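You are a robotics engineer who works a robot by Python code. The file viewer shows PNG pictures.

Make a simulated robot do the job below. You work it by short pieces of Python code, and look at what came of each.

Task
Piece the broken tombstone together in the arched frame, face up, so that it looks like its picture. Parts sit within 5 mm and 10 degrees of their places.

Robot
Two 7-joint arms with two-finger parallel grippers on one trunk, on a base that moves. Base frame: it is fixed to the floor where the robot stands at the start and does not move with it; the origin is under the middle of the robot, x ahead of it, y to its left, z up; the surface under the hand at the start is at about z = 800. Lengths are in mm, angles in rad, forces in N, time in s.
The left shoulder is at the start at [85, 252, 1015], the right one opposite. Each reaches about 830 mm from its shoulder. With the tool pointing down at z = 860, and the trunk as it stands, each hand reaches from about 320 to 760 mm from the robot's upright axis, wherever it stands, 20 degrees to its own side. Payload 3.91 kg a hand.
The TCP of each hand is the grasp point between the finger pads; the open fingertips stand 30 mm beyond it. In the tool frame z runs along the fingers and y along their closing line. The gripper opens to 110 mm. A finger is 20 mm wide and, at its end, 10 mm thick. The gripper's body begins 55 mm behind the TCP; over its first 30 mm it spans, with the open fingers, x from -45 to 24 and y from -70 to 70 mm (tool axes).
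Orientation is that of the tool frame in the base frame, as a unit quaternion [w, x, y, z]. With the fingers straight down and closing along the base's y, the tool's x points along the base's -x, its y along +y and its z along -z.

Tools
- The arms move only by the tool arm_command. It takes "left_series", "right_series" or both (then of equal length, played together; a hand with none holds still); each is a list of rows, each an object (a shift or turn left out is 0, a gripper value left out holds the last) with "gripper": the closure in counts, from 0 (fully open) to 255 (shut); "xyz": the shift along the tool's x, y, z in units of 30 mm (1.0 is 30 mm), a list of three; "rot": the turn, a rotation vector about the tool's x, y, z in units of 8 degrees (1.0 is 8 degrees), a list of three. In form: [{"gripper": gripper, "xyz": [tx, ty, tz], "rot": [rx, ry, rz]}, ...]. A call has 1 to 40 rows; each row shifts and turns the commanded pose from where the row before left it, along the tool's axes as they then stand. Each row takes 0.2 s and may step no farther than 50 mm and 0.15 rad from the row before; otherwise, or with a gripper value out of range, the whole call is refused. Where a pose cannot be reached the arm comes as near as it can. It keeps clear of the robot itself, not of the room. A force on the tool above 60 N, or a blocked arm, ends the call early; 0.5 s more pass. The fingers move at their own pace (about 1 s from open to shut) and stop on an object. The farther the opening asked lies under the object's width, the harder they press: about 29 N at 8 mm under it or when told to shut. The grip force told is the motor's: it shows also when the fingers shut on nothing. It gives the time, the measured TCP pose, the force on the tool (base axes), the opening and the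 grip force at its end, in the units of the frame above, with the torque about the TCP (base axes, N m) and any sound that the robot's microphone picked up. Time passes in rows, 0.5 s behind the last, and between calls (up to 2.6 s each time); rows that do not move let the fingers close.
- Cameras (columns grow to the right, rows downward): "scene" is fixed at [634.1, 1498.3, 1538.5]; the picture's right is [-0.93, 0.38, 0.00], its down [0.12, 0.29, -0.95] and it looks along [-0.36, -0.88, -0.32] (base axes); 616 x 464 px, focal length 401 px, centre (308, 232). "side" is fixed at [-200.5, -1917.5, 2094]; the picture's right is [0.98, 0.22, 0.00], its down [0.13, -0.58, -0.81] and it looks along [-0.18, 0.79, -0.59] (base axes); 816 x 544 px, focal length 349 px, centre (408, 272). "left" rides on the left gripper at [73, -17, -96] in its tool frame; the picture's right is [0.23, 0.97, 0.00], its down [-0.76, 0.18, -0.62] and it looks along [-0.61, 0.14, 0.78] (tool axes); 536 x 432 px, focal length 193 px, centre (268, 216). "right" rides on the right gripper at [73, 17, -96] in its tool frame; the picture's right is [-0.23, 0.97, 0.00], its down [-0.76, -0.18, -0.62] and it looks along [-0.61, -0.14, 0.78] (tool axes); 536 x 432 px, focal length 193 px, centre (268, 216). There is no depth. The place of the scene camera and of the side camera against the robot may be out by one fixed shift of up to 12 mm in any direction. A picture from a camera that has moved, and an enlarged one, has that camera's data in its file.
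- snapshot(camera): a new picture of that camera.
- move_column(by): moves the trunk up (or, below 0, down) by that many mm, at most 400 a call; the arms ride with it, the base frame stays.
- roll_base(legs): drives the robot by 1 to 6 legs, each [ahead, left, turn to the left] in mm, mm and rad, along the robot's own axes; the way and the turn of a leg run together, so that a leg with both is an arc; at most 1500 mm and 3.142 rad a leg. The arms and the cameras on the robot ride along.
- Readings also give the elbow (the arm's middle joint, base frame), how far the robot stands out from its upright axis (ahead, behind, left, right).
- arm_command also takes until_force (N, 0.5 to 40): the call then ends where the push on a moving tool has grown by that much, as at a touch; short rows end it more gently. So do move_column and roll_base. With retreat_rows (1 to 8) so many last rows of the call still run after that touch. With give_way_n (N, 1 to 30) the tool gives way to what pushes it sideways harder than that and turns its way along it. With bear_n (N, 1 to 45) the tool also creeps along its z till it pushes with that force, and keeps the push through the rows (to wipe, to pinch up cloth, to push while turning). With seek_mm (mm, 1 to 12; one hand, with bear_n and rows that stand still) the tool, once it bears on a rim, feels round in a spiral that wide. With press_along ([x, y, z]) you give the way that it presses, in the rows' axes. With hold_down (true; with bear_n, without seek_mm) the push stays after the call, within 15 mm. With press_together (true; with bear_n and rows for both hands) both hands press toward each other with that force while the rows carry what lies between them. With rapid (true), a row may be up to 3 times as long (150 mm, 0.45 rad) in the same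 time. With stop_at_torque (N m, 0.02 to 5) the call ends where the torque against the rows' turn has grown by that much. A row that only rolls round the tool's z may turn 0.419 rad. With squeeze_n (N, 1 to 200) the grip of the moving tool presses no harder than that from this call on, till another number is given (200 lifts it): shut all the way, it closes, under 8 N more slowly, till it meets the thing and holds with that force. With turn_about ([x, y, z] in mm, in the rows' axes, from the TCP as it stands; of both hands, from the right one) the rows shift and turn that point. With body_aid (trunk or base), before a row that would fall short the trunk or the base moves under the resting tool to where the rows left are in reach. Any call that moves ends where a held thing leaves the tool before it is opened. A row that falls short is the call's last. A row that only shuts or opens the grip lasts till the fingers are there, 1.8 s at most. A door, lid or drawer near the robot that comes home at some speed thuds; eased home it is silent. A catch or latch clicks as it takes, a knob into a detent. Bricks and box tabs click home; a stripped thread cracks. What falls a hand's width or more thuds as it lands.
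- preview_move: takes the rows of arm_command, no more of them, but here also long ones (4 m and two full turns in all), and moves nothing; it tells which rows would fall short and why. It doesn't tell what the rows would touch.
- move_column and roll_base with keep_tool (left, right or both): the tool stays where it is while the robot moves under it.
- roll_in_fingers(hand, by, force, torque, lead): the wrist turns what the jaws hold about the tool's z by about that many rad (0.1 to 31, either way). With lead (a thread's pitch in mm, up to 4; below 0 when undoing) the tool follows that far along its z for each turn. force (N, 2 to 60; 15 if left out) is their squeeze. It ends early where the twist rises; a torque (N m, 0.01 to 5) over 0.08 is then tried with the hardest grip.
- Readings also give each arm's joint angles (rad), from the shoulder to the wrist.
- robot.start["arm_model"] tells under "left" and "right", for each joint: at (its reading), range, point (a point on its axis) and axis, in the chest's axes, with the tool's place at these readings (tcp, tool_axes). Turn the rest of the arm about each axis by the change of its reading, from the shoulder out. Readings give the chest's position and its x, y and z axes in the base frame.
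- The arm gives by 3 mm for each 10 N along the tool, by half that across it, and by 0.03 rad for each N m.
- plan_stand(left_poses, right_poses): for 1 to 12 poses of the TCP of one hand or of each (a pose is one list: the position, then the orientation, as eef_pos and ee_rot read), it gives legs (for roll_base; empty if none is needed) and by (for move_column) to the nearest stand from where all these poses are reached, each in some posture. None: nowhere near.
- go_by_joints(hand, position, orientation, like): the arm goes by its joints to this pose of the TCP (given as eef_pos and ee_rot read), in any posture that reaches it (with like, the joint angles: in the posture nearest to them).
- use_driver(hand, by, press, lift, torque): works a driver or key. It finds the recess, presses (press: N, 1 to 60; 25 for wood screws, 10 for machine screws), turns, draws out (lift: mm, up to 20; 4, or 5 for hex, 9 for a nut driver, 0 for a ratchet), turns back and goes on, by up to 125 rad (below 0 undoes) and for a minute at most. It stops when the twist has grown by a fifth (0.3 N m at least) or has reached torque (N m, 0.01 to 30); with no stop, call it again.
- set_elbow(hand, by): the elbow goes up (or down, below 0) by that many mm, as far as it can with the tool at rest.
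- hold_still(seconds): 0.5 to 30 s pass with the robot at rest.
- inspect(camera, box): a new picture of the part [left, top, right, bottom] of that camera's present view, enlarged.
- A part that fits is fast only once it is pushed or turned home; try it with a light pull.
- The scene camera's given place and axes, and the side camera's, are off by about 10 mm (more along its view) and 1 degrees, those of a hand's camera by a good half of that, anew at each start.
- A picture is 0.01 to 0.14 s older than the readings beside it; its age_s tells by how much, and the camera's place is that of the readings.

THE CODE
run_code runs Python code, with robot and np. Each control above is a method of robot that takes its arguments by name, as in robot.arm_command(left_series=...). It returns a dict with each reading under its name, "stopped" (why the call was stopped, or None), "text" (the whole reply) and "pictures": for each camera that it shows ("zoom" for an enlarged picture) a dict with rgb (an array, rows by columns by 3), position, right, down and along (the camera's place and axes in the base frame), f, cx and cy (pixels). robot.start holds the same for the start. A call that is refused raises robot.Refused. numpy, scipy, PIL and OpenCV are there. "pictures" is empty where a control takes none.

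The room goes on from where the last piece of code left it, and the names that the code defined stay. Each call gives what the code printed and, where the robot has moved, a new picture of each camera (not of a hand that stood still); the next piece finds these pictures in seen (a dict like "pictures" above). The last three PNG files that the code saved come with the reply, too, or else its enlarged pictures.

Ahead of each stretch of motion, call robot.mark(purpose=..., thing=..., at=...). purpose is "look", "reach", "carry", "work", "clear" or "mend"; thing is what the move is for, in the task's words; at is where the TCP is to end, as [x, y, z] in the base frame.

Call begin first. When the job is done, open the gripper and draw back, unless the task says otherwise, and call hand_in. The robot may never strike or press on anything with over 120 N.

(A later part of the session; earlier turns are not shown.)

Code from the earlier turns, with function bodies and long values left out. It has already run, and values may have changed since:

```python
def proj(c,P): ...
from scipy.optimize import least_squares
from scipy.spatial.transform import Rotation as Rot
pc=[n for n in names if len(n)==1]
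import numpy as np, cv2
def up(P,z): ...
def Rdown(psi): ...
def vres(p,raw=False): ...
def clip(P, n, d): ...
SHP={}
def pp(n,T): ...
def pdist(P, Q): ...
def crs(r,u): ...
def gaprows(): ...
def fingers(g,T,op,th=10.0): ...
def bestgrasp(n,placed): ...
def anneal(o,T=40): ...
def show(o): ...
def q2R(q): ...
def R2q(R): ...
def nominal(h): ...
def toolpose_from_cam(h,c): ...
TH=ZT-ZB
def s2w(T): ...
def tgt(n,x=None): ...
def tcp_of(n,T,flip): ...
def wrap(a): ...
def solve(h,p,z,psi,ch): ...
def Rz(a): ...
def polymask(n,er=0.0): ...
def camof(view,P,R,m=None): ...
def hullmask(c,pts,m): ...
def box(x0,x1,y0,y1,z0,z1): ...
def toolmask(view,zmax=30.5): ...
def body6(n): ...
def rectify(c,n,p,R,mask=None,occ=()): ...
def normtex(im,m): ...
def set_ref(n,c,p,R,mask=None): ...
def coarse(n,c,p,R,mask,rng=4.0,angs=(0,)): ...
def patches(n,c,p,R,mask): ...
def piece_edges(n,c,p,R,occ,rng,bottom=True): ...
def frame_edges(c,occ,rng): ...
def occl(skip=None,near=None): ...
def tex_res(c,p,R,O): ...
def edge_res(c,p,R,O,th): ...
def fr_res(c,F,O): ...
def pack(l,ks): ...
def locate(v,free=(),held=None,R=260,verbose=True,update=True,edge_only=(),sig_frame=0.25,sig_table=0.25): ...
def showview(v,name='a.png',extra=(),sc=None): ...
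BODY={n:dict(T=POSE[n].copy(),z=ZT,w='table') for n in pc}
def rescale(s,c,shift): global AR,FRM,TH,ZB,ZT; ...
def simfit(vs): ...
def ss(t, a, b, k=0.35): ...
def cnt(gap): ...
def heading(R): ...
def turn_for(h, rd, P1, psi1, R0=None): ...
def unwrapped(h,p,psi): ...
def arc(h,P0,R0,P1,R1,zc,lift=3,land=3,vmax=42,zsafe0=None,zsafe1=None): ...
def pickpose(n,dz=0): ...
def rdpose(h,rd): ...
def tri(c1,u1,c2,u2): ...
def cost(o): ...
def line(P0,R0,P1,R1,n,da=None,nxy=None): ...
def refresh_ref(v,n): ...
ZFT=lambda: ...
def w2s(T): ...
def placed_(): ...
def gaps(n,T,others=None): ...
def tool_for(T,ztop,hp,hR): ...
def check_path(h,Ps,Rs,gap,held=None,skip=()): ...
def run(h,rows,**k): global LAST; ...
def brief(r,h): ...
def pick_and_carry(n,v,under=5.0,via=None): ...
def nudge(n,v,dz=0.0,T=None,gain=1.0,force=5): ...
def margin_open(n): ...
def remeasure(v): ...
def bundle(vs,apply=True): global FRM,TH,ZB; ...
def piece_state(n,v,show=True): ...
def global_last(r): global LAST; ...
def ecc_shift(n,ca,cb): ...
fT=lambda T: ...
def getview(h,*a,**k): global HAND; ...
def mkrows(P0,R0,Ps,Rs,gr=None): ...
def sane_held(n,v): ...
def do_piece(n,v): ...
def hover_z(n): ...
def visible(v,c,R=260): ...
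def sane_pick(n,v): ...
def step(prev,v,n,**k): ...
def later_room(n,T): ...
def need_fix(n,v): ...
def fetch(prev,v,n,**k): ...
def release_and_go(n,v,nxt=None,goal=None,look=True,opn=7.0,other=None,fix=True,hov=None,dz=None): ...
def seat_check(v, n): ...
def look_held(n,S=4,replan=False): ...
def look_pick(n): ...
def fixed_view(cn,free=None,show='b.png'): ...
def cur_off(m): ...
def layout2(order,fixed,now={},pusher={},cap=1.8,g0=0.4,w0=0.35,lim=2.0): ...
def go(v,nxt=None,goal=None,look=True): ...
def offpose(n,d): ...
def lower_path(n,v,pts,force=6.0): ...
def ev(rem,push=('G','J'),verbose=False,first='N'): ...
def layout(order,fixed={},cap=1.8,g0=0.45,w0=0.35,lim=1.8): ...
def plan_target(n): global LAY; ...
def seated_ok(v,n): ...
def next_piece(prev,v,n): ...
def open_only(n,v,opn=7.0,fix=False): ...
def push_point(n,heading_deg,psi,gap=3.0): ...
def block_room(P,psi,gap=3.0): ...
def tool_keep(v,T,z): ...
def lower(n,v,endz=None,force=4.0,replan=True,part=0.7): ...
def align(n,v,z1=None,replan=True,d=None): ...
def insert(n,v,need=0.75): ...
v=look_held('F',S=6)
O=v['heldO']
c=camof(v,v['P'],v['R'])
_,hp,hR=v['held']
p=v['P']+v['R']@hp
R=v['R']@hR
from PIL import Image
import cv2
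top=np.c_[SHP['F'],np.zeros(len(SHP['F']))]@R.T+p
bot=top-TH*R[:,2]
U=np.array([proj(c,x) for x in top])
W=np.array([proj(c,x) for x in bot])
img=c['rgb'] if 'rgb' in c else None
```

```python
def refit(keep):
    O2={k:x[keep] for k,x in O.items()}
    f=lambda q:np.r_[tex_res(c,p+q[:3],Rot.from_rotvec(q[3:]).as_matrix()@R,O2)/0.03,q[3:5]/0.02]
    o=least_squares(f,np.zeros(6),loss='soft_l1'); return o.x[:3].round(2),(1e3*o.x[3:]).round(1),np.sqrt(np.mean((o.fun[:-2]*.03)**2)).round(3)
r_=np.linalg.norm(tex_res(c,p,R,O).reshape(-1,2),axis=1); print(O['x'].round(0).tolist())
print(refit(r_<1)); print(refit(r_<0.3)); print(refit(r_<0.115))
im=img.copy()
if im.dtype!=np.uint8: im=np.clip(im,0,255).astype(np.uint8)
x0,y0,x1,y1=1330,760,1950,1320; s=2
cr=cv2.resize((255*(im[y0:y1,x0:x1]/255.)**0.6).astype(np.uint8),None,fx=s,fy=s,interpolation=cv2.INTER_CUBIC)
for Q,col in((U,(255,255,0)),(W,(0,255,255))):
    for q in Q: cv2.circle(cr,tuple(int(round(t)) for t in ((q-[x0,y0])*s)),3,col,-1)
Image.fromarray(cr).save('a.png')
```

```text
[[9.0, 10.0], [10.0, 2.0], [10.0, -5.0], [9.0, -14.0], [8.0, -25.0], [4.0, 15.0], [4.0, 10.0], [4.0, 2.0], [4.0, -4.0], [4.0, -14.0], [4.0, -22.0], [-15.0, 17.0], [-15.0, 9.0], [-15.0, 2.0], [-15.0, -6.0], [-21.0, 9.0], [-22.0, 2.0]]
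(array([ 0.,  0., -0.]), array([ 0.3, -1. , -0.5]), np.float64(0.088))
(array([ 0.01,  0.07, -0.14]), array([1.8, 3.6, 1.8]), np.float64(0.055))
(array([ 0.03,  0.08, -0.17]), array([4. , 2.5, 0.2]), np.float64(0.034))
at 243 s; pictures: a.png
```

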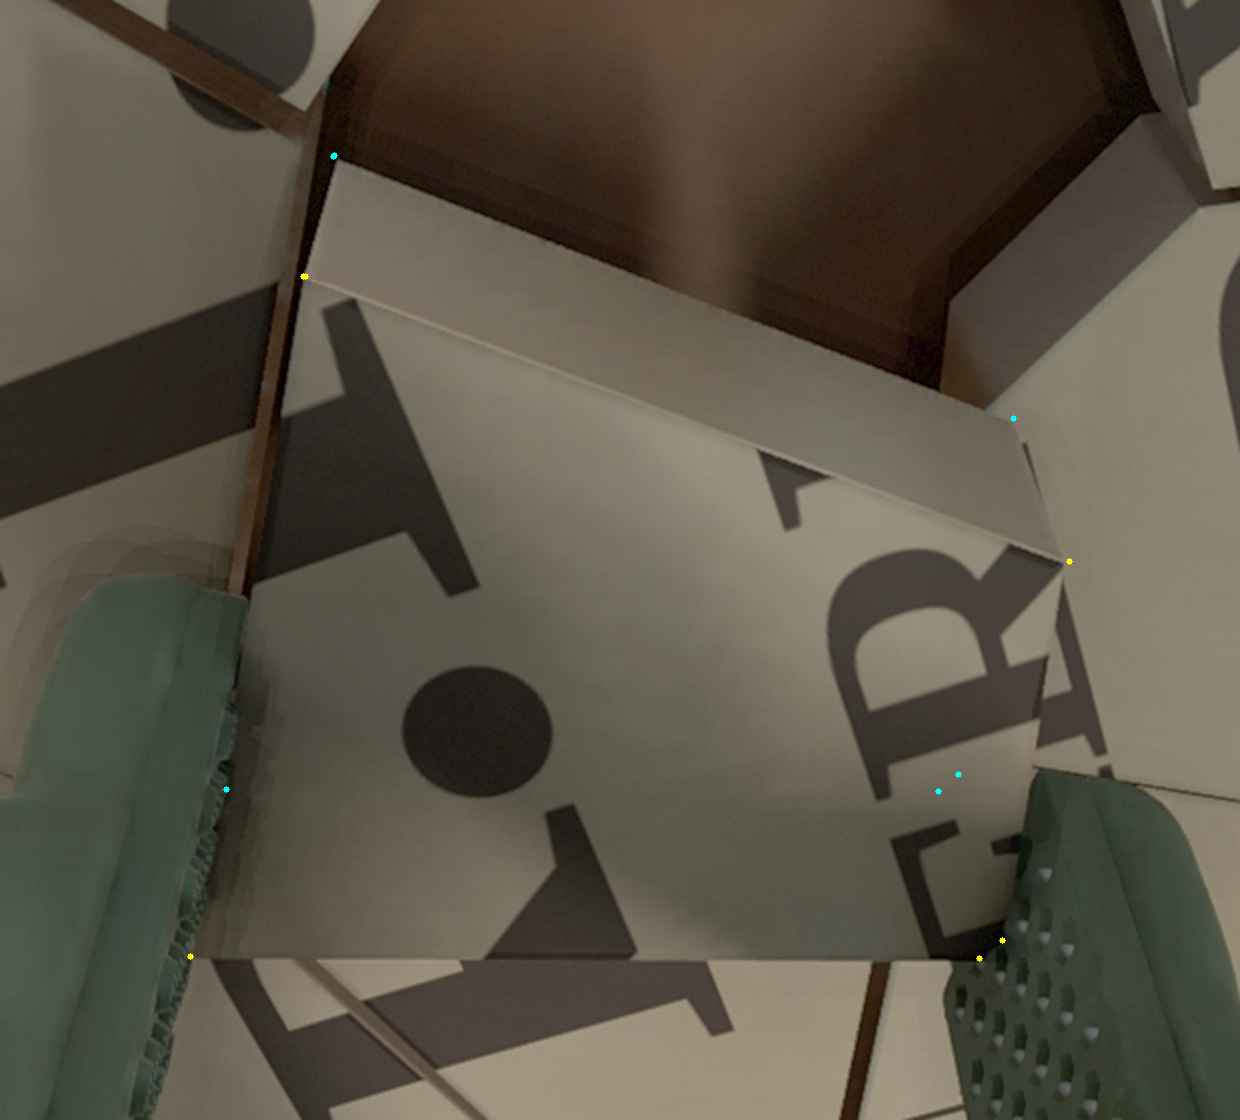

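```python
v=insert('F',v)
print(need_fix('F',v))
```

```text
target F off its place [ 0.89 -0.64] -0.09 entry offset [-1.3 -0.5] room 1.21 later {'C': 1.52} g0 0.4
t 243.9 stopped None left [556.1, -75.1, 886.3] F [-0.2, 0.2, 0.5] gap 51.2 grip 14.4 q [2.4, 0.3, -1.6, 1.5, -1.4, 1.6, -0.9]
held coarse 0.91 [0. 0. 0.]
held F n 17 rms 0.105 shift [-0.01 -0.01  0.03] turn [-0.03  0.05  0.01]
tool [556.3  -75.49 885.84] vs reading [-0.29 -2.42  0.25] mrad [-1.2 -1.9 -1.4] lean [-0.2  5.1]
 fit At:16/0.00 Bt:5/0.00 Et:8/0.02 Gt:11/0.01 Ht:14/0.02 It:21/0.02 Jt:7/0.01 Kt:14/0.01 Lt:31/0.01 Mt:18/0.02 Nt:26/0.00 Ot:14/0.01 Pt:18/0.00 Qt:34/0.01 Rt:20/0.01 St:21/0.01 Tt:20/0.01 fr:17/0.04
 moved 
piece: bottom over floor 22.34 lean [-6.5 -3.1] off target [-1.59  0.55] -0.0 depth in grip 6.04 gaps {'B': 1.99, 'G': 0.45, 'O': 2.03, 'R': 0.52, 'S': 2.64}
asked [ 2.2   0.32 -6.06] error [-0.34  0.78 -0.65]
target F off its place [ 0.9  -0.62] -0.07 entry offset [-1.3 -0.5] room 1.21 later {'C': 1.51} g0 0.4
heights [21.9 20.6 18.8 15.3 11.8 10.3  9.3] slide [0.   0.   0.   0.22 0.64 0.7  0.7 ]
t 245.5 stopped None left [557.9, -75.5, 873.9] F [0.7, 0.4, -0.4] gap 51.2 grip 14.2 q [2.4, 0.3, -1.6, 1.5, -1.4, 1.6, -0.9]
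held coarse 0.93 [0. 0. 0.]
held F n 17 rms 0.076 shift [ 0.04 -0.01 -0.09] turn [ 0.07 -0.06  0.02]
tool [557.28 -75.88 874.07] vs reading [-0.   -1.64  1.08] mrad [-0.3  0.2 -1.1] lean [-0.6  5.4]
 fit At:15/0.00 Bt:6/0.00 Et:6/0.00 Gt:15/0.01 Ht:16/0.01 It:19/0.02 Jt:7/0.01 Kt:14/0.01 Lt:31/0.01 Mt:18/0.02 Nt:26/0.00 Ot:14/0.01 Pt:17/0.01 Qt:34/0.01 Rt:21/0.01 St:21/0.02 Tt:20/0.01 fr:14/0.03
 moved 
piece: bottom over floor 10.65 lean [-7.7 -3.6] off target [-0.64  0.12] -0.05 depth in grip 6.13 gaps {'B': 2.79, 'G': 0.77, 'O': 1.0, 'R': 1.56, 'S': 2.27}
asked [  1.13  -0.71 -13.  ] error [-0.14  0.33  1.22]
as it is 1.53 off its place 0.56 eased 1.66 {'C': (1.39, 1.51)}
True
at 246 s; pictures: scene, left, side, a.png
```

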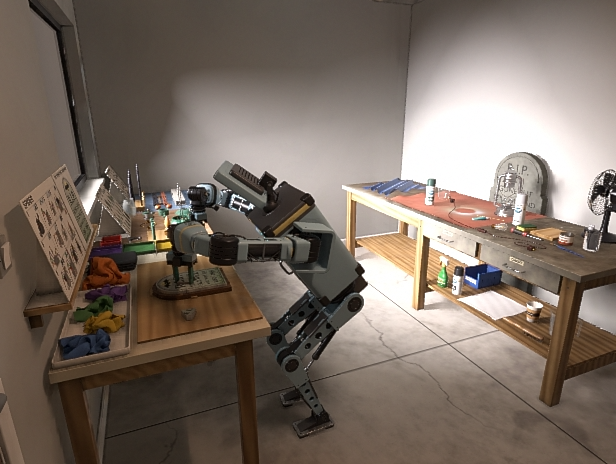

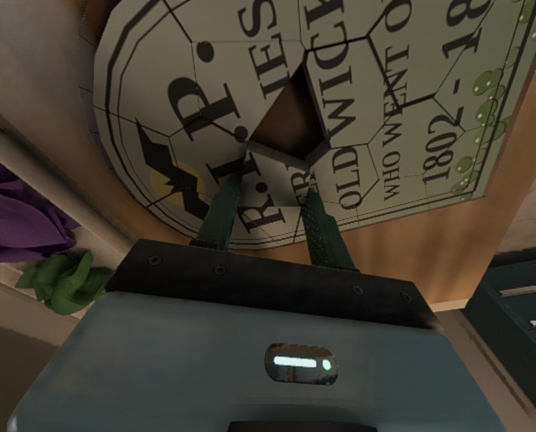

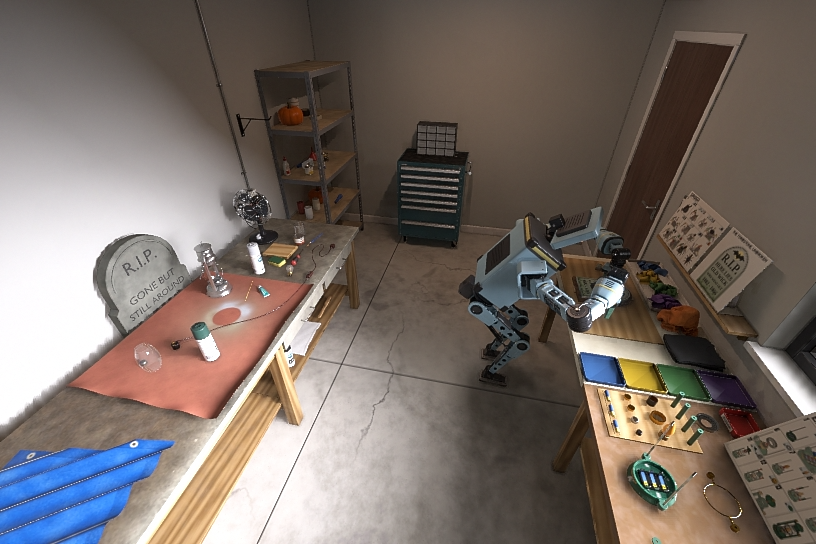

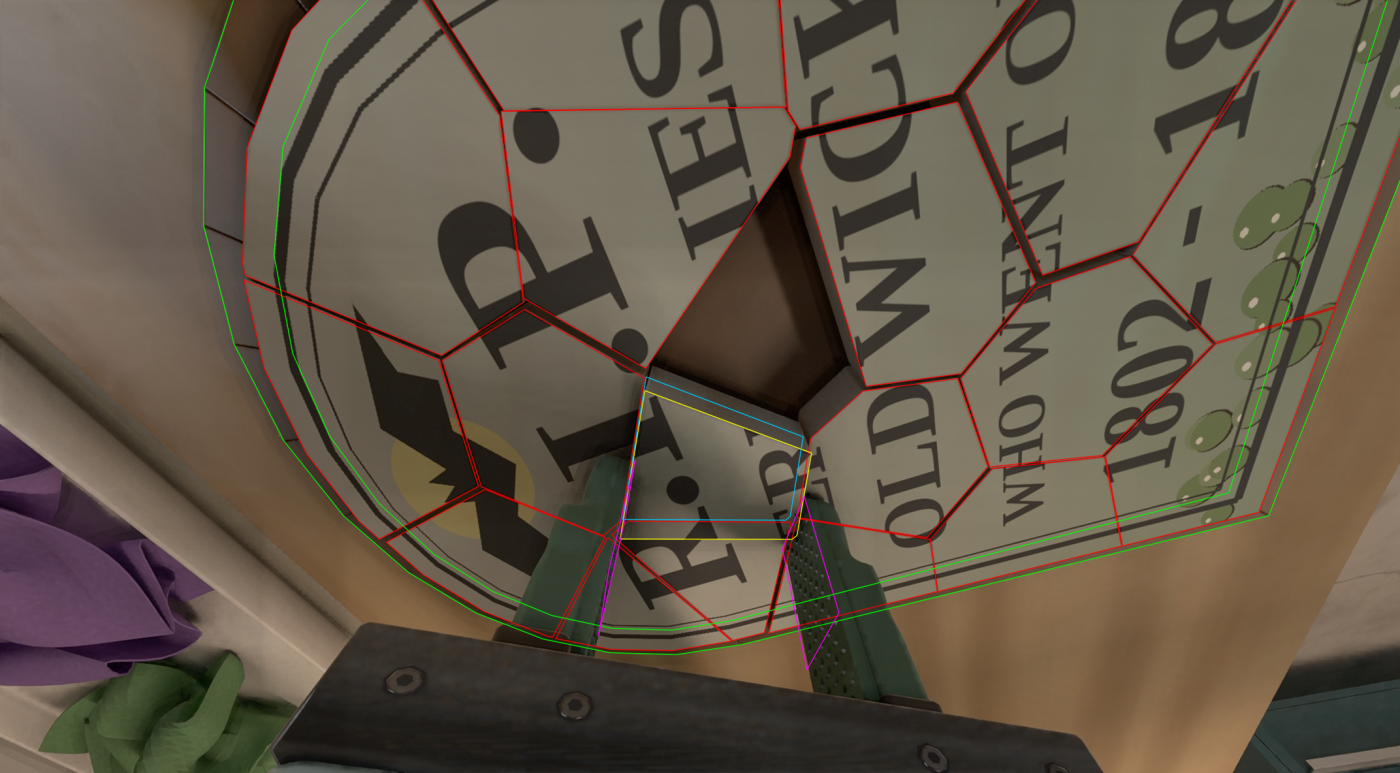

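```python
v=open_only('F',v,fix=True); seated_ok(v,'F')
T_,d_=plan_target('C'); print(gaps('C',T_+np.r_[d_,0]))
```

```text
easing by [ 0.64 -0.12  0.  ] -1.42
t 246.4 stopped None left [559.3, -74.2, 872.0] F [-0.1, 0.2, 0.0] gap 58.1 grip 0.3 q [2.4, 0.3, -1.6, 1.5, -1.4, 1.6, -0.9]
tool [558.38 -76.2  871.96] vs reading [-0.3  -1.09  0.15] mrad [-2.3 -0.7  0.7] lean [0.2 5.1]
 fit At:17/0.00 Bt:6/0.00 Et:6/0.00 Ft:18/0.03 Gt:17/0.01 Ht:16/0.02 It:20/0.02 Jt:7/0.01 Kt:14/0.01 Lt:32/0.01 Mt:18/0.02 Nt:26/0.00 Ot:12/0.01 Pt:14/0.01 Qt:34/0.01 Rt:21/0.01 St:20/0.02 Tt:20/0.01 fr:14/0.03
 moved F(0.51,0.29,0.13d) G(0.11,0.64,-0.77d) O(0.36,-0.31,0.04d)
hand moved [ 1.1  -0.33 -2.11] tips over tops 2.47
F: dz 0.28 tilt 0.8 marks 18
off [ 1.42 -0.34  0.  ] gaps {'B': 3.17, 'G': 0.39, 'O': 0.56, 'R': 2.57, 'S': 2.69}
target C off its place [-0. -0.] 0.07 entry offset [ 0.3 -0.8] room 1.72 later {} g0 0.4
{'F': np.float64(1.7201075302934328), 'H': np.float64(1.7350158774594888), 'O': np.float64(1.8429303225051399), 'R': np.float64(1.931664277469622), 'S': np.float64(1.7559756053265119)}
at 246 s; pictures: scene, left, side, a.png
```

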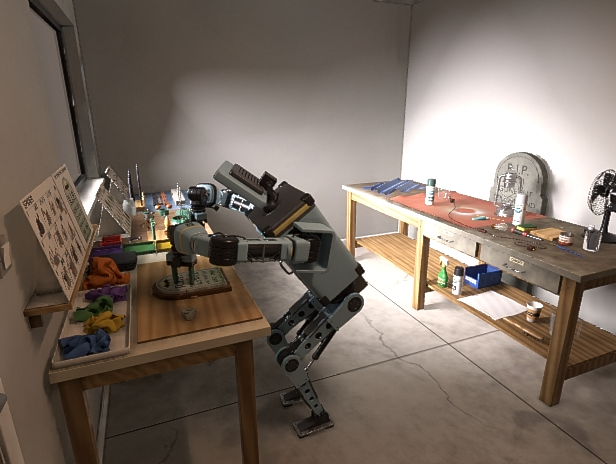

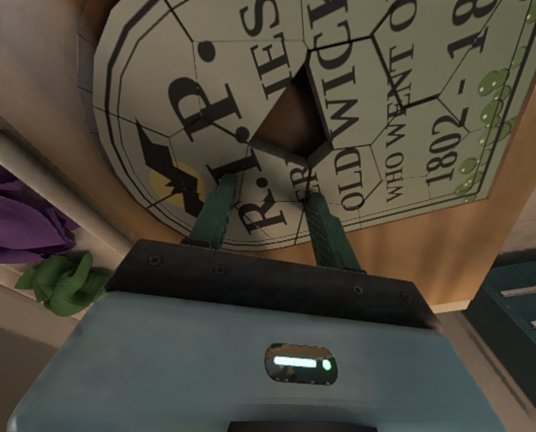

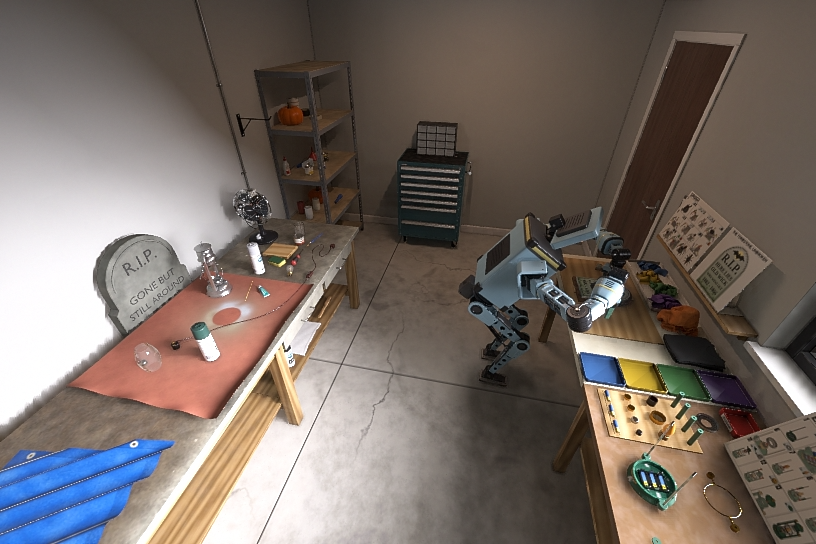

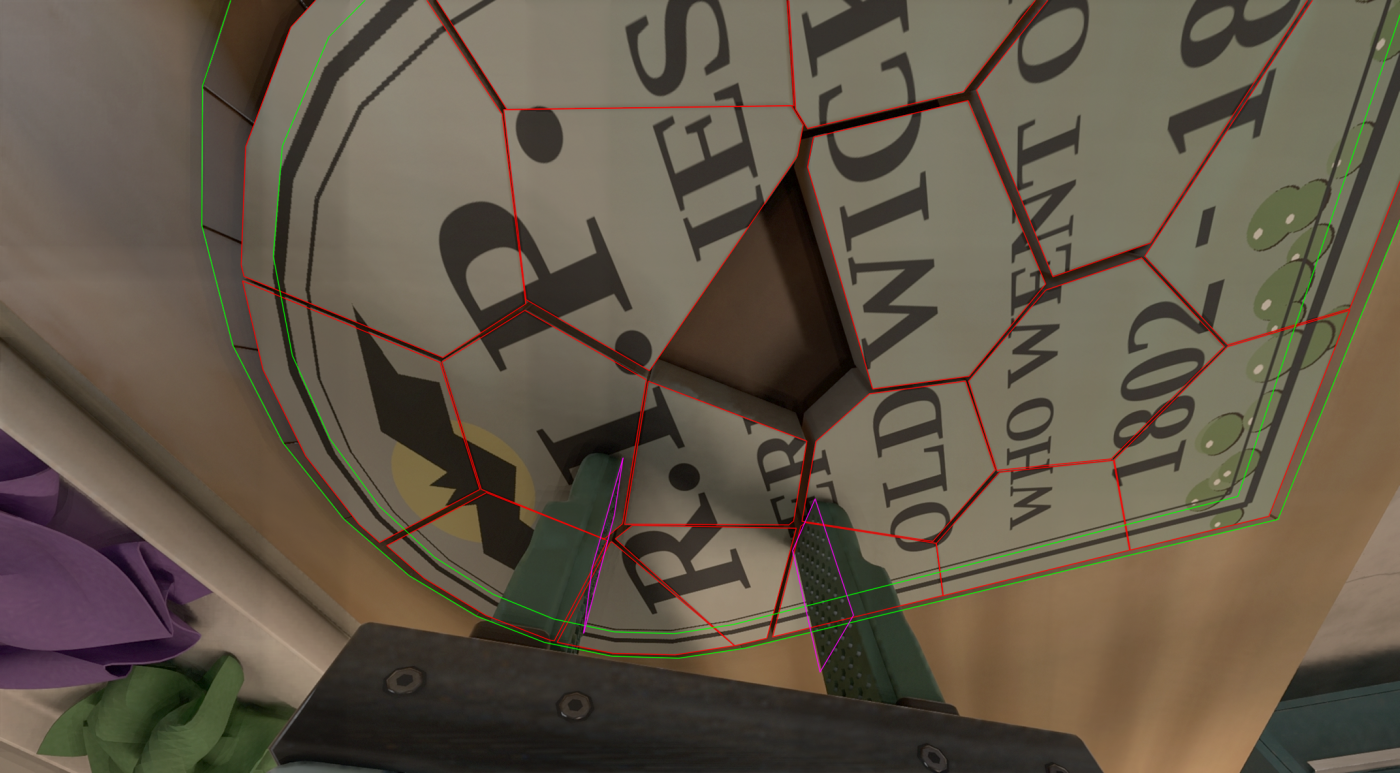

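```python
v=go(v,'C'); sane_pick('C',v)
v=pick_and_carry('C',v); sane_held('C',v)
```

```text
t 249.1 stopped None left [567.4, 148.6, 876.1] F [0.2, -0.3, -0.2] gap 60.0 grip 0.1 q [2.4, 0.8, -1.7, 1.7, -1.4, 1.6, -1.1]
tool [567.86 148.44 875.95] vs reading [ 0.05 -0.2   0.3 ] mrad [ 0.2 -0.4  0. ] lean [-2.1 -2.8]
 fit Ct:13/0.03 Ce:5/0.06
 moved C(-0.21,0.81,0.06d)
edges C {0: (-0.0, 0.03), 1: (0.02, -0.05), 2: (-0.02, 0.07), 3: (0.05, -0.07)} swell 0.0 d [ 0.086 -0.031 -0.   ]
to the grasp [  0.8   0.1 -19.8] 0.06
target C off its place [-0. -0.] 0.07 entry offset [ 0.3 -0.8] room 1.72 later {} g0 0.4
off by [  0.8   0.1 -19.8] room down (99,) room on the way (6.8, 'piece', 'S', 13) rows 14
t 250.9 stopped None left [569.4, 147.7, 853.7] F [0.9, 0.1, 0.8] gap 47.3 grip 13.5 q [2.3, 0.8, -1.7, 1.7, -1.5, 1.6, -1.1]
t 254.1 stopped None left [537.3, -120.7, 891.0] F [-0.2, -0.2, -1.3] gap 47.3 grip 14.2 q [2.4, 0.2, -1.7, 1.5, -1.3, 1.6, -0.1]
held coarse 0.87 [-1.3  0.6  0. ]
held C n 13 rms 0.027 shift [-0.19  0.18 -1.57] turn [ 0.35 -0.44 -0.02]
tool [ 538.05 -120.97  891.64] vs reading [ 1.2  -0.44  0.05] mrad [-0.5 -2.   0.8] lean [-3.7  4.3]
 fit At:13/0.00 Bt:12/0.02 Dt:39/0.02 Et:33/0.01 Ft:2/0.03 Ht:4/0.02 It:24/0.02 Jt:21/0.01 Kt:1/0.02 Lt:31/0.01 Mt:22/0.02 Nt:26/0.00 Ot:12/0.02 Pt:32/0.01 Qt:5/0.02 Rt:14/0.02 St:21/0.02 Tt:2/0.05 fr:19/0.10
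 moved 
piece: bottom over floor 29.06 lean [ -1.4 -12.6] off target [ 1.51 -1.76] -0.13 depth in grip 6.87 gaps {'F': 1.67, 'H': 2.75, 'O': 1.63, 'R': 3.45, 'S': 0.05}
at 254 s; pictures: scene, left, side, a.png
```

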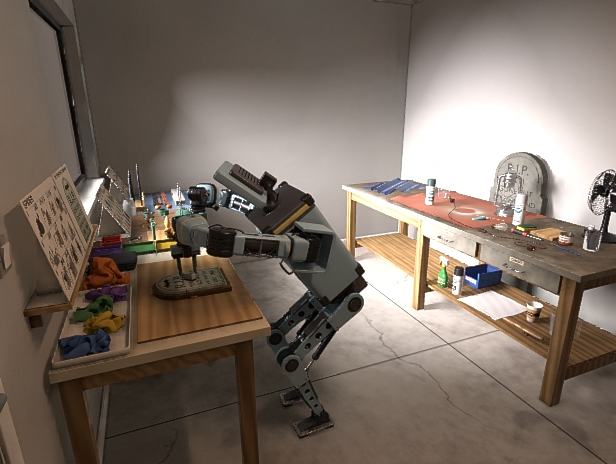

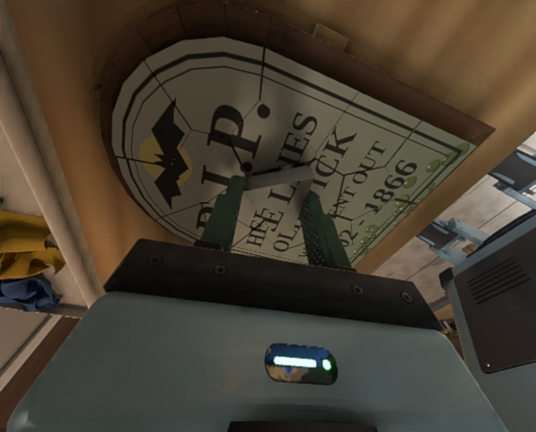

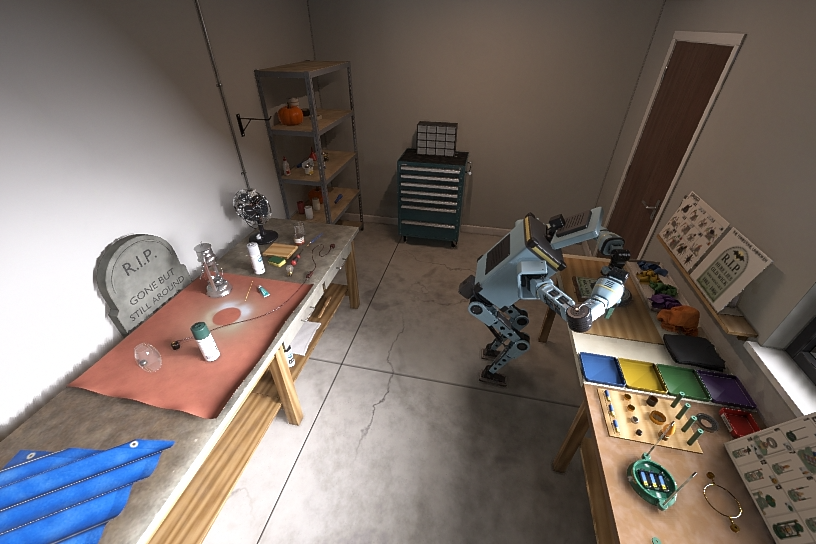

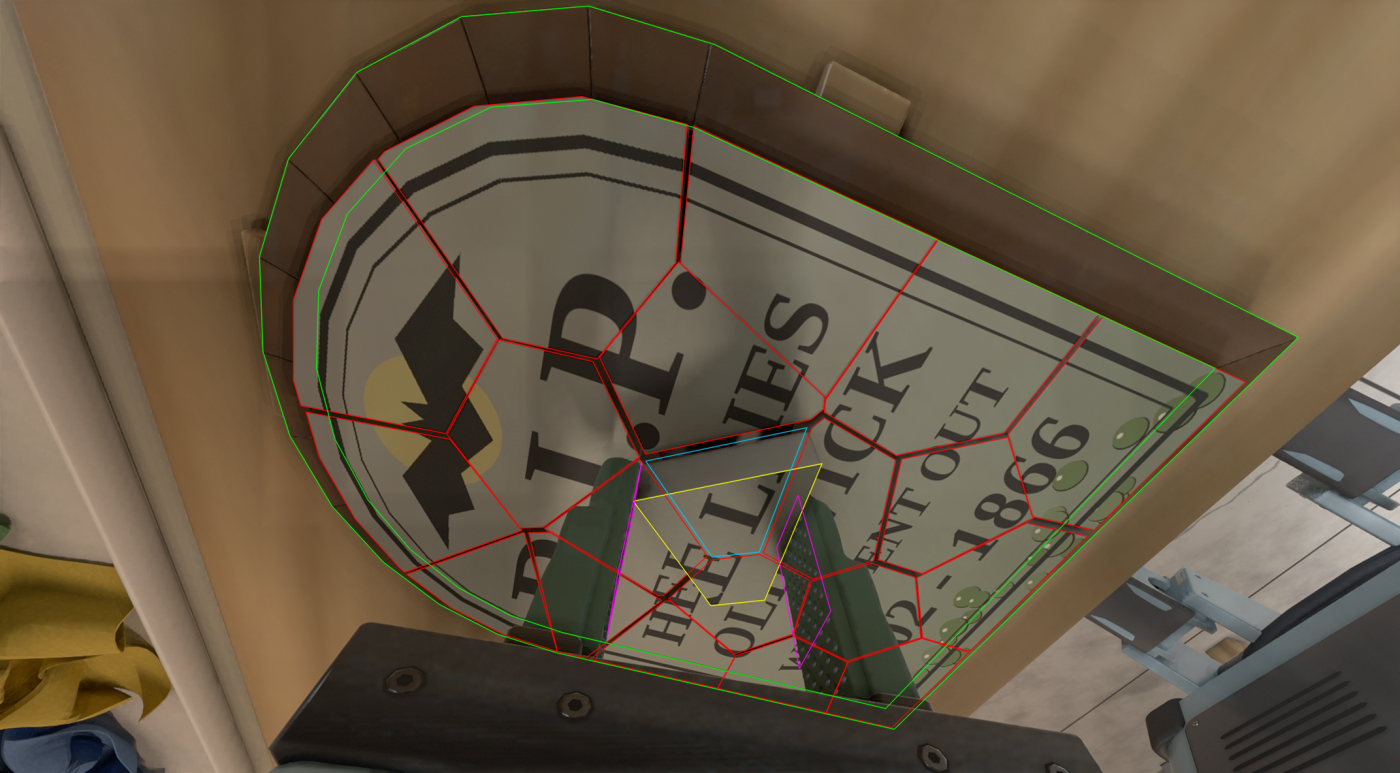

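```python
v=insert('C',v)
```

```text
target C off its place [-0. -0.] 0.14 entry offset [ 0.2 -0.7] room 1.68 later {} g0 0.4
t 254.9 stopped None left [535.4, -118.7, 884.5] F [0.6, 0.1, -0.6] gap 47.3 grip 14.1 q [2.4, 0.2, -1.7, 1.5, -1.3, 1.5, -0.1]
held coarse 0.87 [0. 0. 0.]
held C n 13 rms 0.027 shift [ 0.06 -0.02 -0.09] turn [-0.07  0.07  0.  ]
tool [ 536.16 -119.05  884.88] vs reading [ 0.03 -1.46  1.55] mrad [ 0.9 -0.8  1.4] lean [ 1.2 -7.2]
 fit At:13/0.00 Bt:11/0.01 Dt:40/0.02 Et:33/0.01 Ft:4/0.02 Ht:5/0.03 It:24/0.02 Jt:21/0.01 Kt:1/0.04 Lt:31/0.01 Mt:22/0.02 Nt:26/0.00 Ot:15/0.01 Pt:33/0.01 Qt:4/0.03 Rt:15/0.01 St:20/0.03 Tt:2/0.03 fr:15/0.07
 moved 
piece: bottom over floor 22.3 lean [-5.3  0.2] off target [-0.28 -0.22] 0.32 depth in grip 6.95 gaps {'F': 1.52, 'H': 1.19, 'O': 2.61, 'R': 1.31, 'S': 2.26}
asked [-1.29  1.23 -5.95] error [-0.6   0.69 -0.81]
target C off its place [-0. -0.] 0.12 entry offset [ 0.2 -0.7] room 1.7 later {} g0 0.4
heights [21.9 20.6 18.8 15.3 12.3 11.1 10.3] slide [0.   0.   0.   0.26 0.66 0.7  0.7 ]
t 256.5 stopped None left [536.1, -119.0, 872.3] F [-0.2, -0.5, -0.4] gap 47.3 grip 14.3 q [2.4, 0.2, -1.7, 1.5, -1.4, 1.5, -0.1]
held coarse 0.9 [0. 0. 0.]
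held C n 14 rms 0.051 shift [ 0.05 -0.01 -0.08] turn [-0.07  0.07  0.01]
tool [ 536.93 -119.63  872.96] vs reading [ 0.95 -1.5   0.34] mrad [0.5 0.3 1.8] lean [ 1.1 -7.4]
 fit At:6/0.00 Dt:40/0.02 Et:33/0.01 Ft:6/0.03 Ht:6/0.03 It:23/0.02 Jt:21/0.01 Lt:31/0.01 Mt:22/0.02 Nt:26/0.00 Ot:13/0.01 Pt:33/0.01 Rt:17/0.01 St:18/0.03 Tt:2/0.04 fr:14/0.07
 moved 
piece: bottom over floor 10.46 lean [-4.3  1.8] off target [ 0.55 -0.79] -0.16 depth in grip 7.04 gaps {'F': 1.56, 'H': 1.92, 'O': 1.77, 'R': 2.19, 'S': 1.34}
asked [  0.25  -0.03 -12.05] error [ 0.52 -0.55  0.13]
at 257 s; pictures: scene, left, side, a.png
```

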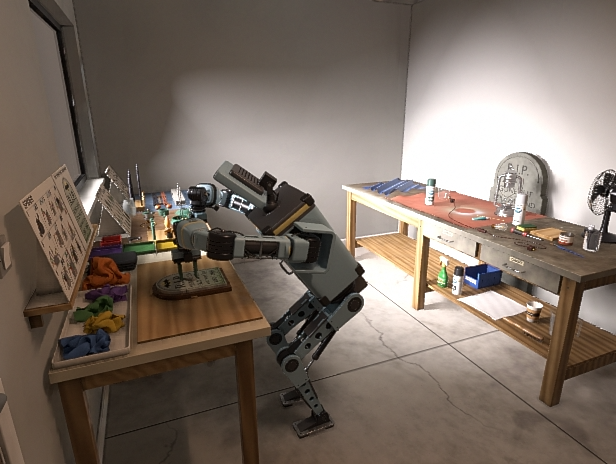

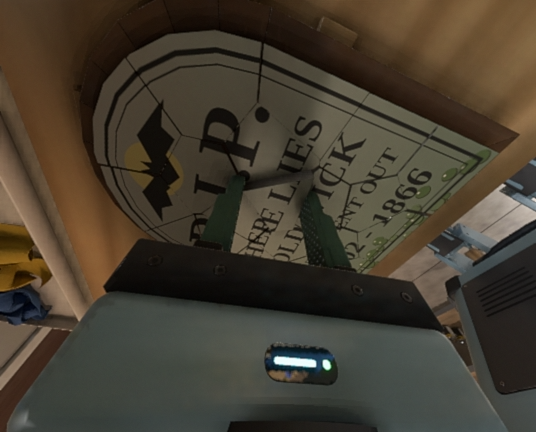

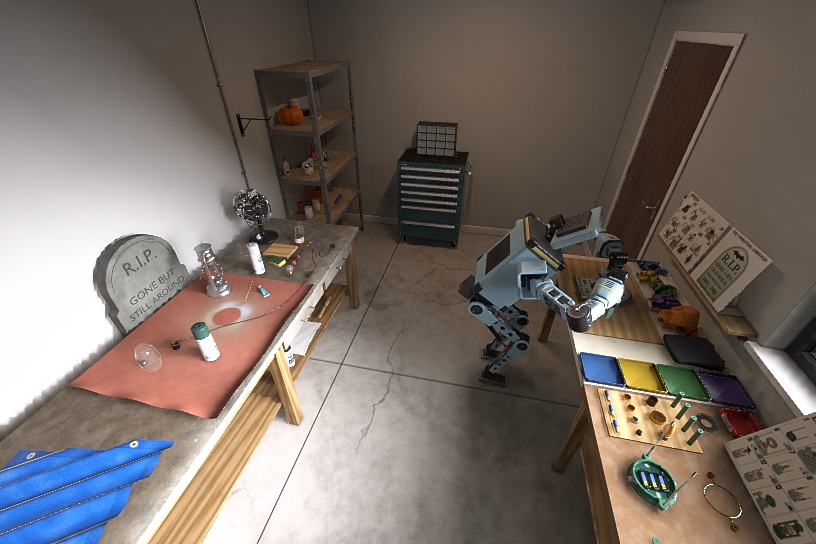

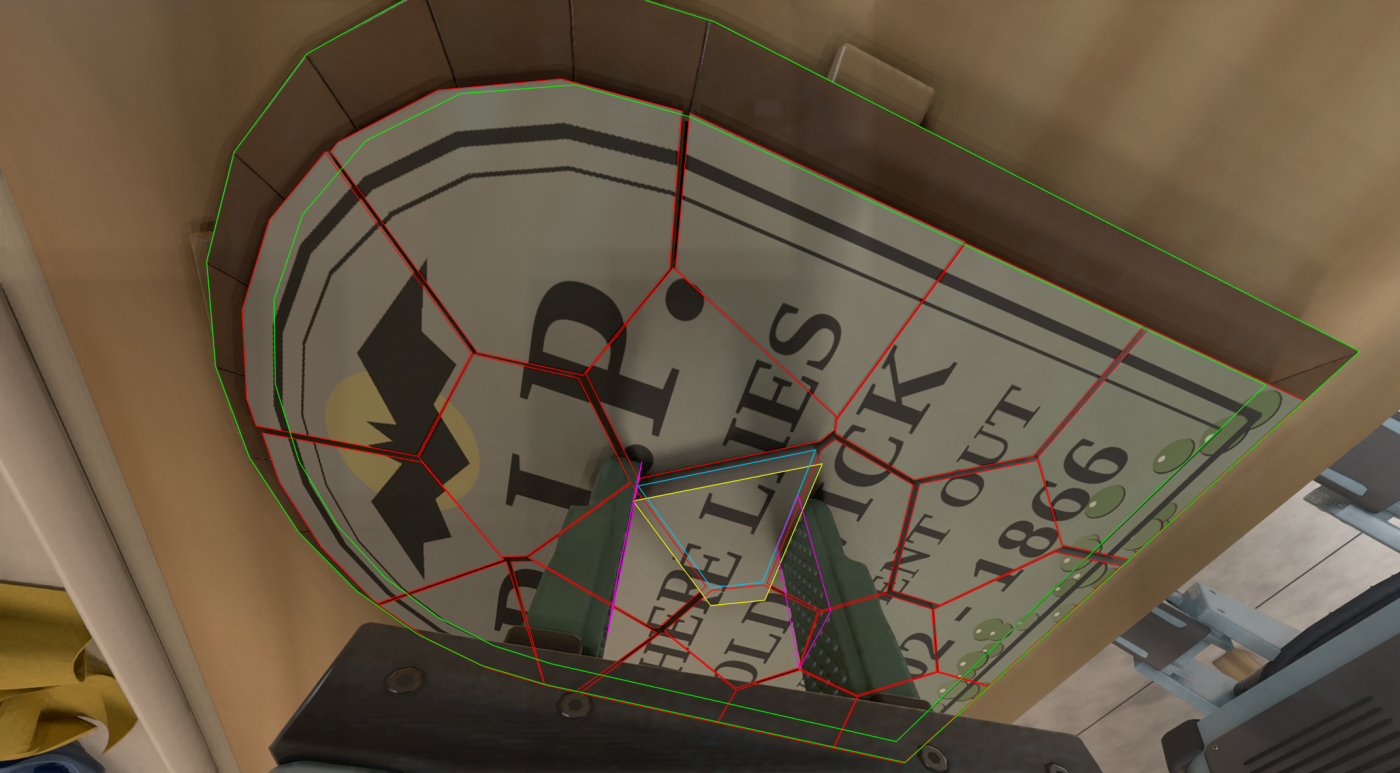

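```python
v=open_only('C',v); seated_ok(v,'C')
for n in pc:
    o=cur_off(n); print(n,BODY[n]['w'],o[:2].round(2),round(float(np.linalg.norm(o[:2])),2),round(float(np.degrees(o[2])),2), seat_check(v,n) if n in v['OT'] and len(v['OT'][n]['x'])>=8 else '')
```

```text
t 257.3 stopped None left [536.1, -119.1, 872.0] F [-0.4, 0.5, 0.7] gap 54.3 grip 0.1 q [2.4, 0.2, -1.7, 1.5, -1.4, 1.5, -0.1]
tool [ 536.89 -119.68  872.57] vs reading [ 0.92 -1.55  0.25] mrad [0.2 0.1 1.8] lean [ 1.4 -7.5]
 fit At:3/0.00 Ct:13/0.02 Dt:39/0.02 Et:33/0.01 Ft:9/0.02 Ht:5/0.03 It:24/0.02 Jt:21/0.01 Lt:31/0.01 Mt:22/0.02 Nt:26/0.00 Ot:12/0.01 Pt:33/0.01 Rt:20/0.02 St:20/0.02 fr:14/0.07
 moved C(-0.05,-0.04,-0.14d)
hand moved [-0.05 -0.05 -0.39] tips over tops 3.07
C: dz -0.12 tilt 0.1 marks 13
off [ 0.48 -0.83 -0.  ] gaps {'F': 1.57, 'H': 1.79, 'O': 1.88, 'R': 2.23, 'S': 1.26}
A frame [-0.7  1. ] 1.22 0.44 
B frame [-1.71  0.99] 1.98 -0.12 
C frame [ 0.48 -0.83] 0.96 -0.19 C: dz -0.12 tilt 0.1 marks 13
D frame [-0.87 -1.07] 1.38 0.02 D: dz 0.04 tilt 0.1 marks 39
E frame [-0.01 -1.06] 1.06 0.03 E: dz 0.05 tilt 0.1 marks 33
F frame [ 1.22 -0.23] 1.25 -0.06 F: dz -0.28 tilt 0.1 marks 9
G frame [-0.78  0.72] 1.06 -0.95 
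H frame [-0.92 -0.07] 0.92 0.2 
I frame [-0.71  1.26] 1.44 -0.06 I: dz 0.01 tilt 0.1 marks 24
J frame [-0.39 -1.21] 1.27 -0.01 J: dz -0.09 tilt 0.6 marks 21
K frame [-1.07  0.99] 1.46 0.03 
L frame [ 0.92 -0.29] 0.96 0.12 L: dz -0.10 tilt 0.1 marks 31
M frame [-1.95 -0.93] 2.16 0.11 M: dz -0.02 tilt 0.0 marks 22
N frame [ 0.23 -0.77] 0.81 0.54 N: dz 0.12 tilt 0.1 marks 26
O frame [ 1.1  -0.41] 1.17 -0.03 O: dz 0.01 tilt 0.4 marks 12
P frame [-0.43  0.75] 0.87 0.3 P: dz -0.04 tilt 0.1 marks 33
Q frame [-0.61  1.03] 1.2 -0.0 
R frame [-0.57  0.46] 0.73 0.33 R: dz 0.03 tilt 0.1 marks 20
S frame [ 0.   -2.02] 2.02 0.17 S: dz 0.00 tilt 0.4 marks 20
T frame [-0.37  0.85] 0.93 -0.32
at 257 s; pictures: scene, left, side, a.png
```

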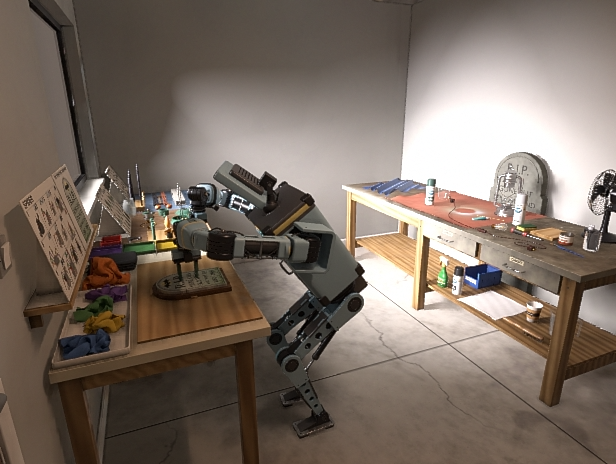

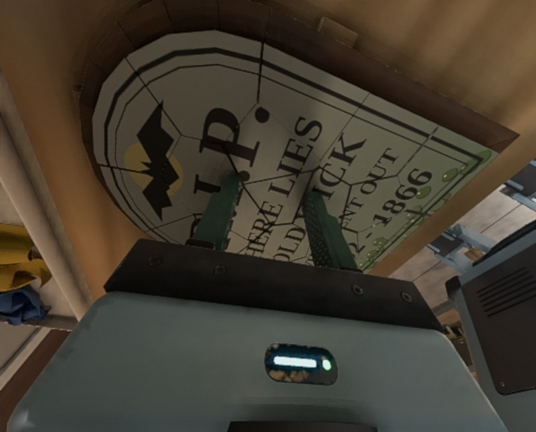

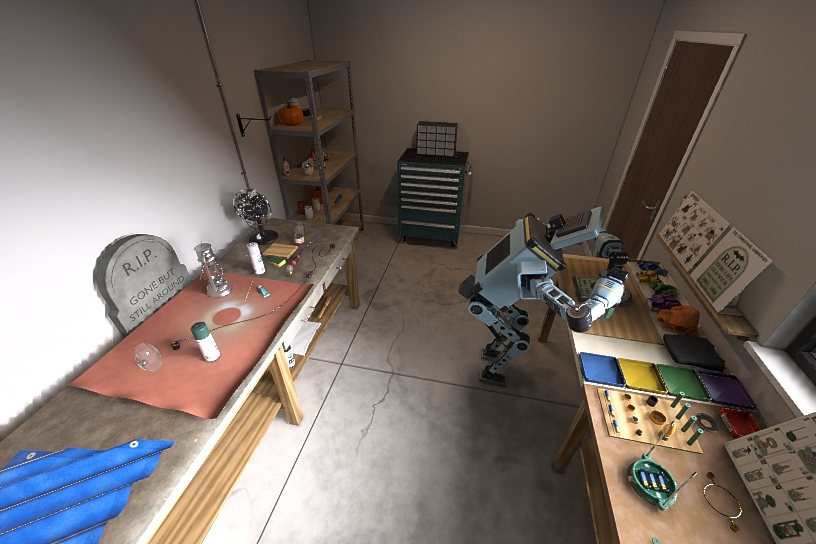

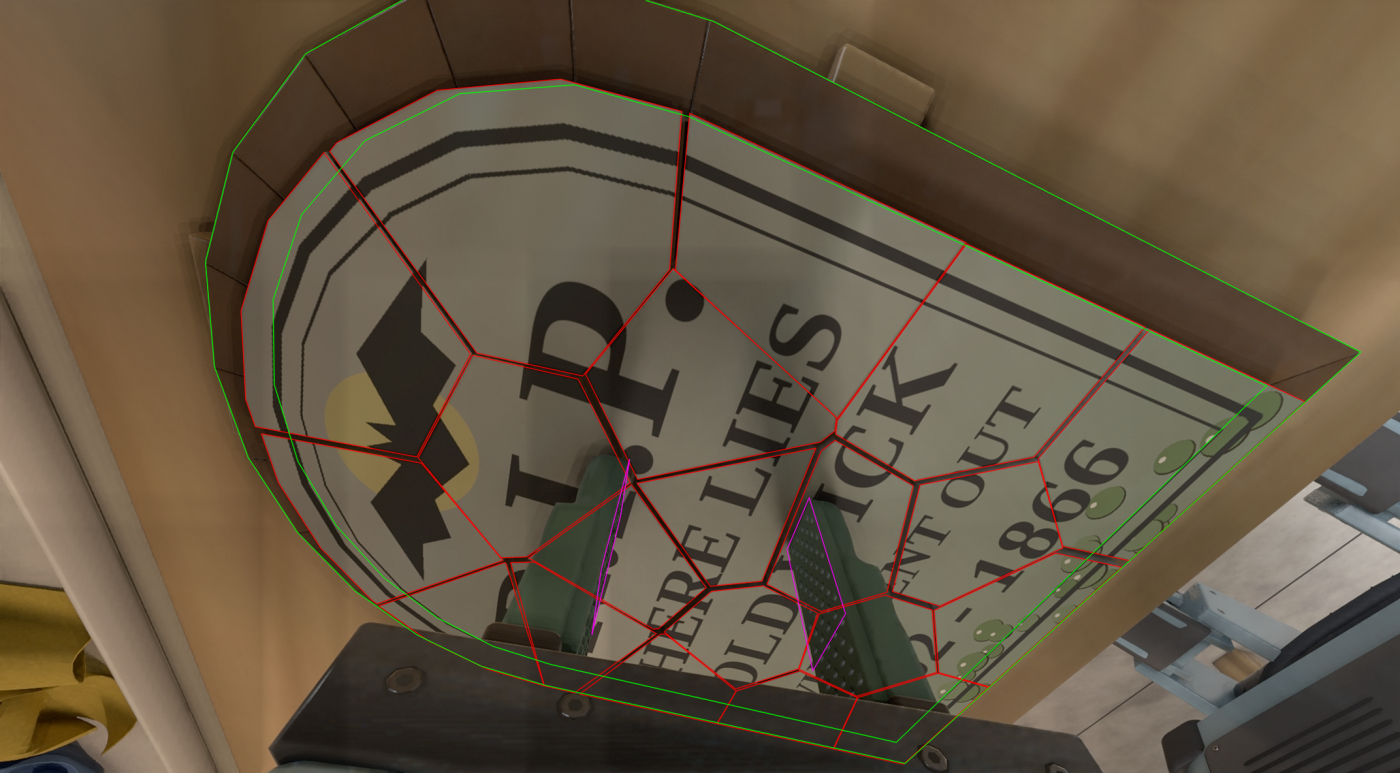

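```python
allv=np.vstack([up(pp(n,BODY[n]['T']),ZFT()) for n in pc]); print(allv.min(0).round(),allv.max(0).round())
for Pg in ([540,130,970],[500,150,980],[540,100,1000],[480,180,960],[520,170,1000]):
    Pg=np.array(Pg,float); R1=Rdown(heading(v['R'])); c=camof(v,Pg,R1); u=np.array([proj(c,x) for x in allv]); S_=c['f']/193
    Pb,Rb=arc('left',v['P'],v['R'],Pg,R1,Pg[2],lift=2,land=2)
    print(Pg,(u.min(0)/S_).round(),(u.max(0)/S_).round(),len(Pb),robot.preview_move(left_series=mkrows(v['P'],v['R'],Pb,Rb))['text'][:80])
```

```text
[ 396. -205.  839.] [668. -12. 839.]
[540. 130. 970.] [  172. -2078.] [1005.   58.] 13 every row is in reach
[500. 150. 980.] [   25. -4183.] [1062.    9.] 14 every row is in reach
[ 540.  100. 1000.] [ 191. -711.] [705.  91.] 12 every row is in reach
[480. 180. 960.] [ -6483. -13646.] [ 5921. 53955.] 15 every row is in reach
[ 520.  170. 1000.] [  152. -2880.] [1038.   -5.] 14 every row is in reach
at 257 s; pictures: scene, side
```

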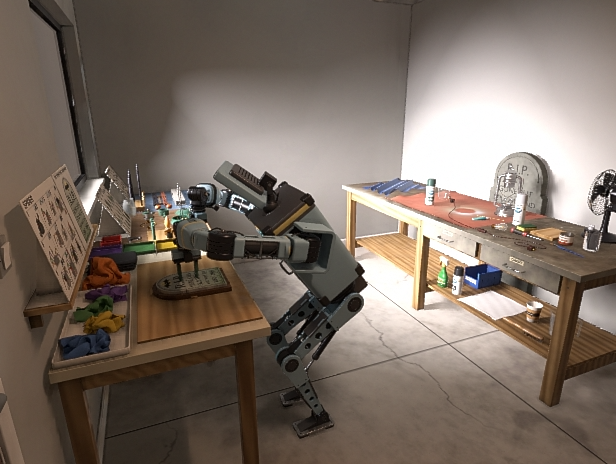

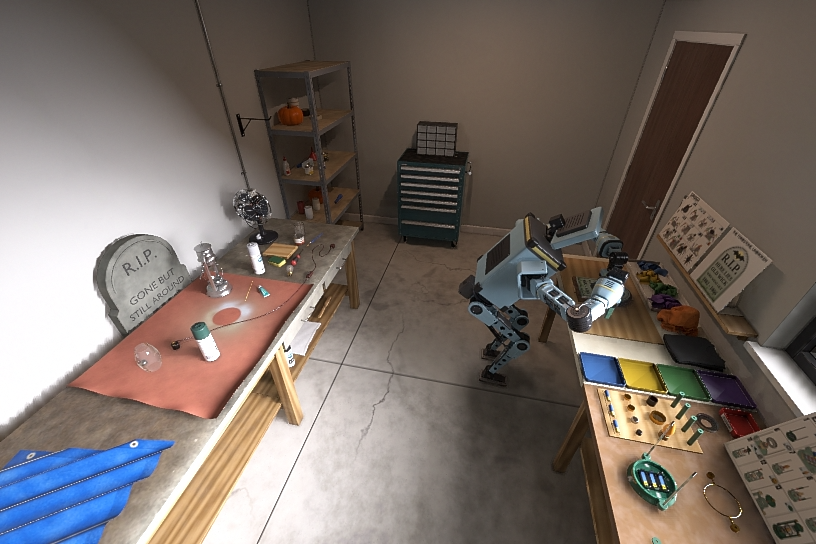

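```python
for Pg in ([510,-80,1020],[500,-50,1040],[490,-30,1050],[500,-70,1050],[470,-60,1050],[480,0,1060]):
    Pg=np.array(Pg,float); R1=Rdown(heading(v['R'])); c=camof(v,Pg,R1); u=np.array([proj(c,x) for x in allv]); S_=c['f']/193
    Pb,Rb=arc('left',v['P'],v['R'],Pg,R1,Pg[2],lift=2,land=2)
    try: t=robot.preview_move(left_series=mkrows(v['P'],v['R'],Pb,Rb))['text'][:80]
    except Exception as e: t=str(e)
    print(Pg,(u.min(0)/S_).round(),(u.max(0)/S_).round(),len(Pb),t,np.linalg.norm(np.diff(np.vstack([v['P']]+Pb),axis=0),axis=1).round())
```

```text
[ 510.  -80. 1020.] [153. -17.] [401. 198.] 8 every row is in reach [13. 60. 61. 22. 17.  7.  0.  0.]
[ 500.  -50. 1040.] [152. -62.] [404. 176.] 8 every row is in reach [15. 69. 69. 32. 28. 11.  0.  0.]
[ 490.  -30. 1050.] [146. -97.] [406. 161.] 8 every row is in reach [16. 73. 74. 39. 36. 15.  0.  0.]
[ 500.  -70. 1050.] [156. -26.] [388. 183.] 8 every row is in reach [16. 73. 73. 27. 22.  9.  0.  0.]
[ 470.  -60. 1050.] [129. -58.] [373. 173.] 8 every row is in reach [16. 73. 74. 36. 32. 13.  0.  0.]
[ 480.    0. 1060.] [ 140. -157.] [415. 140.] 9 every row is in reach [17. 77. 77. 40. 38. 36. 11.  0.  0.]
at 257 s; pictures: scene, side
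```

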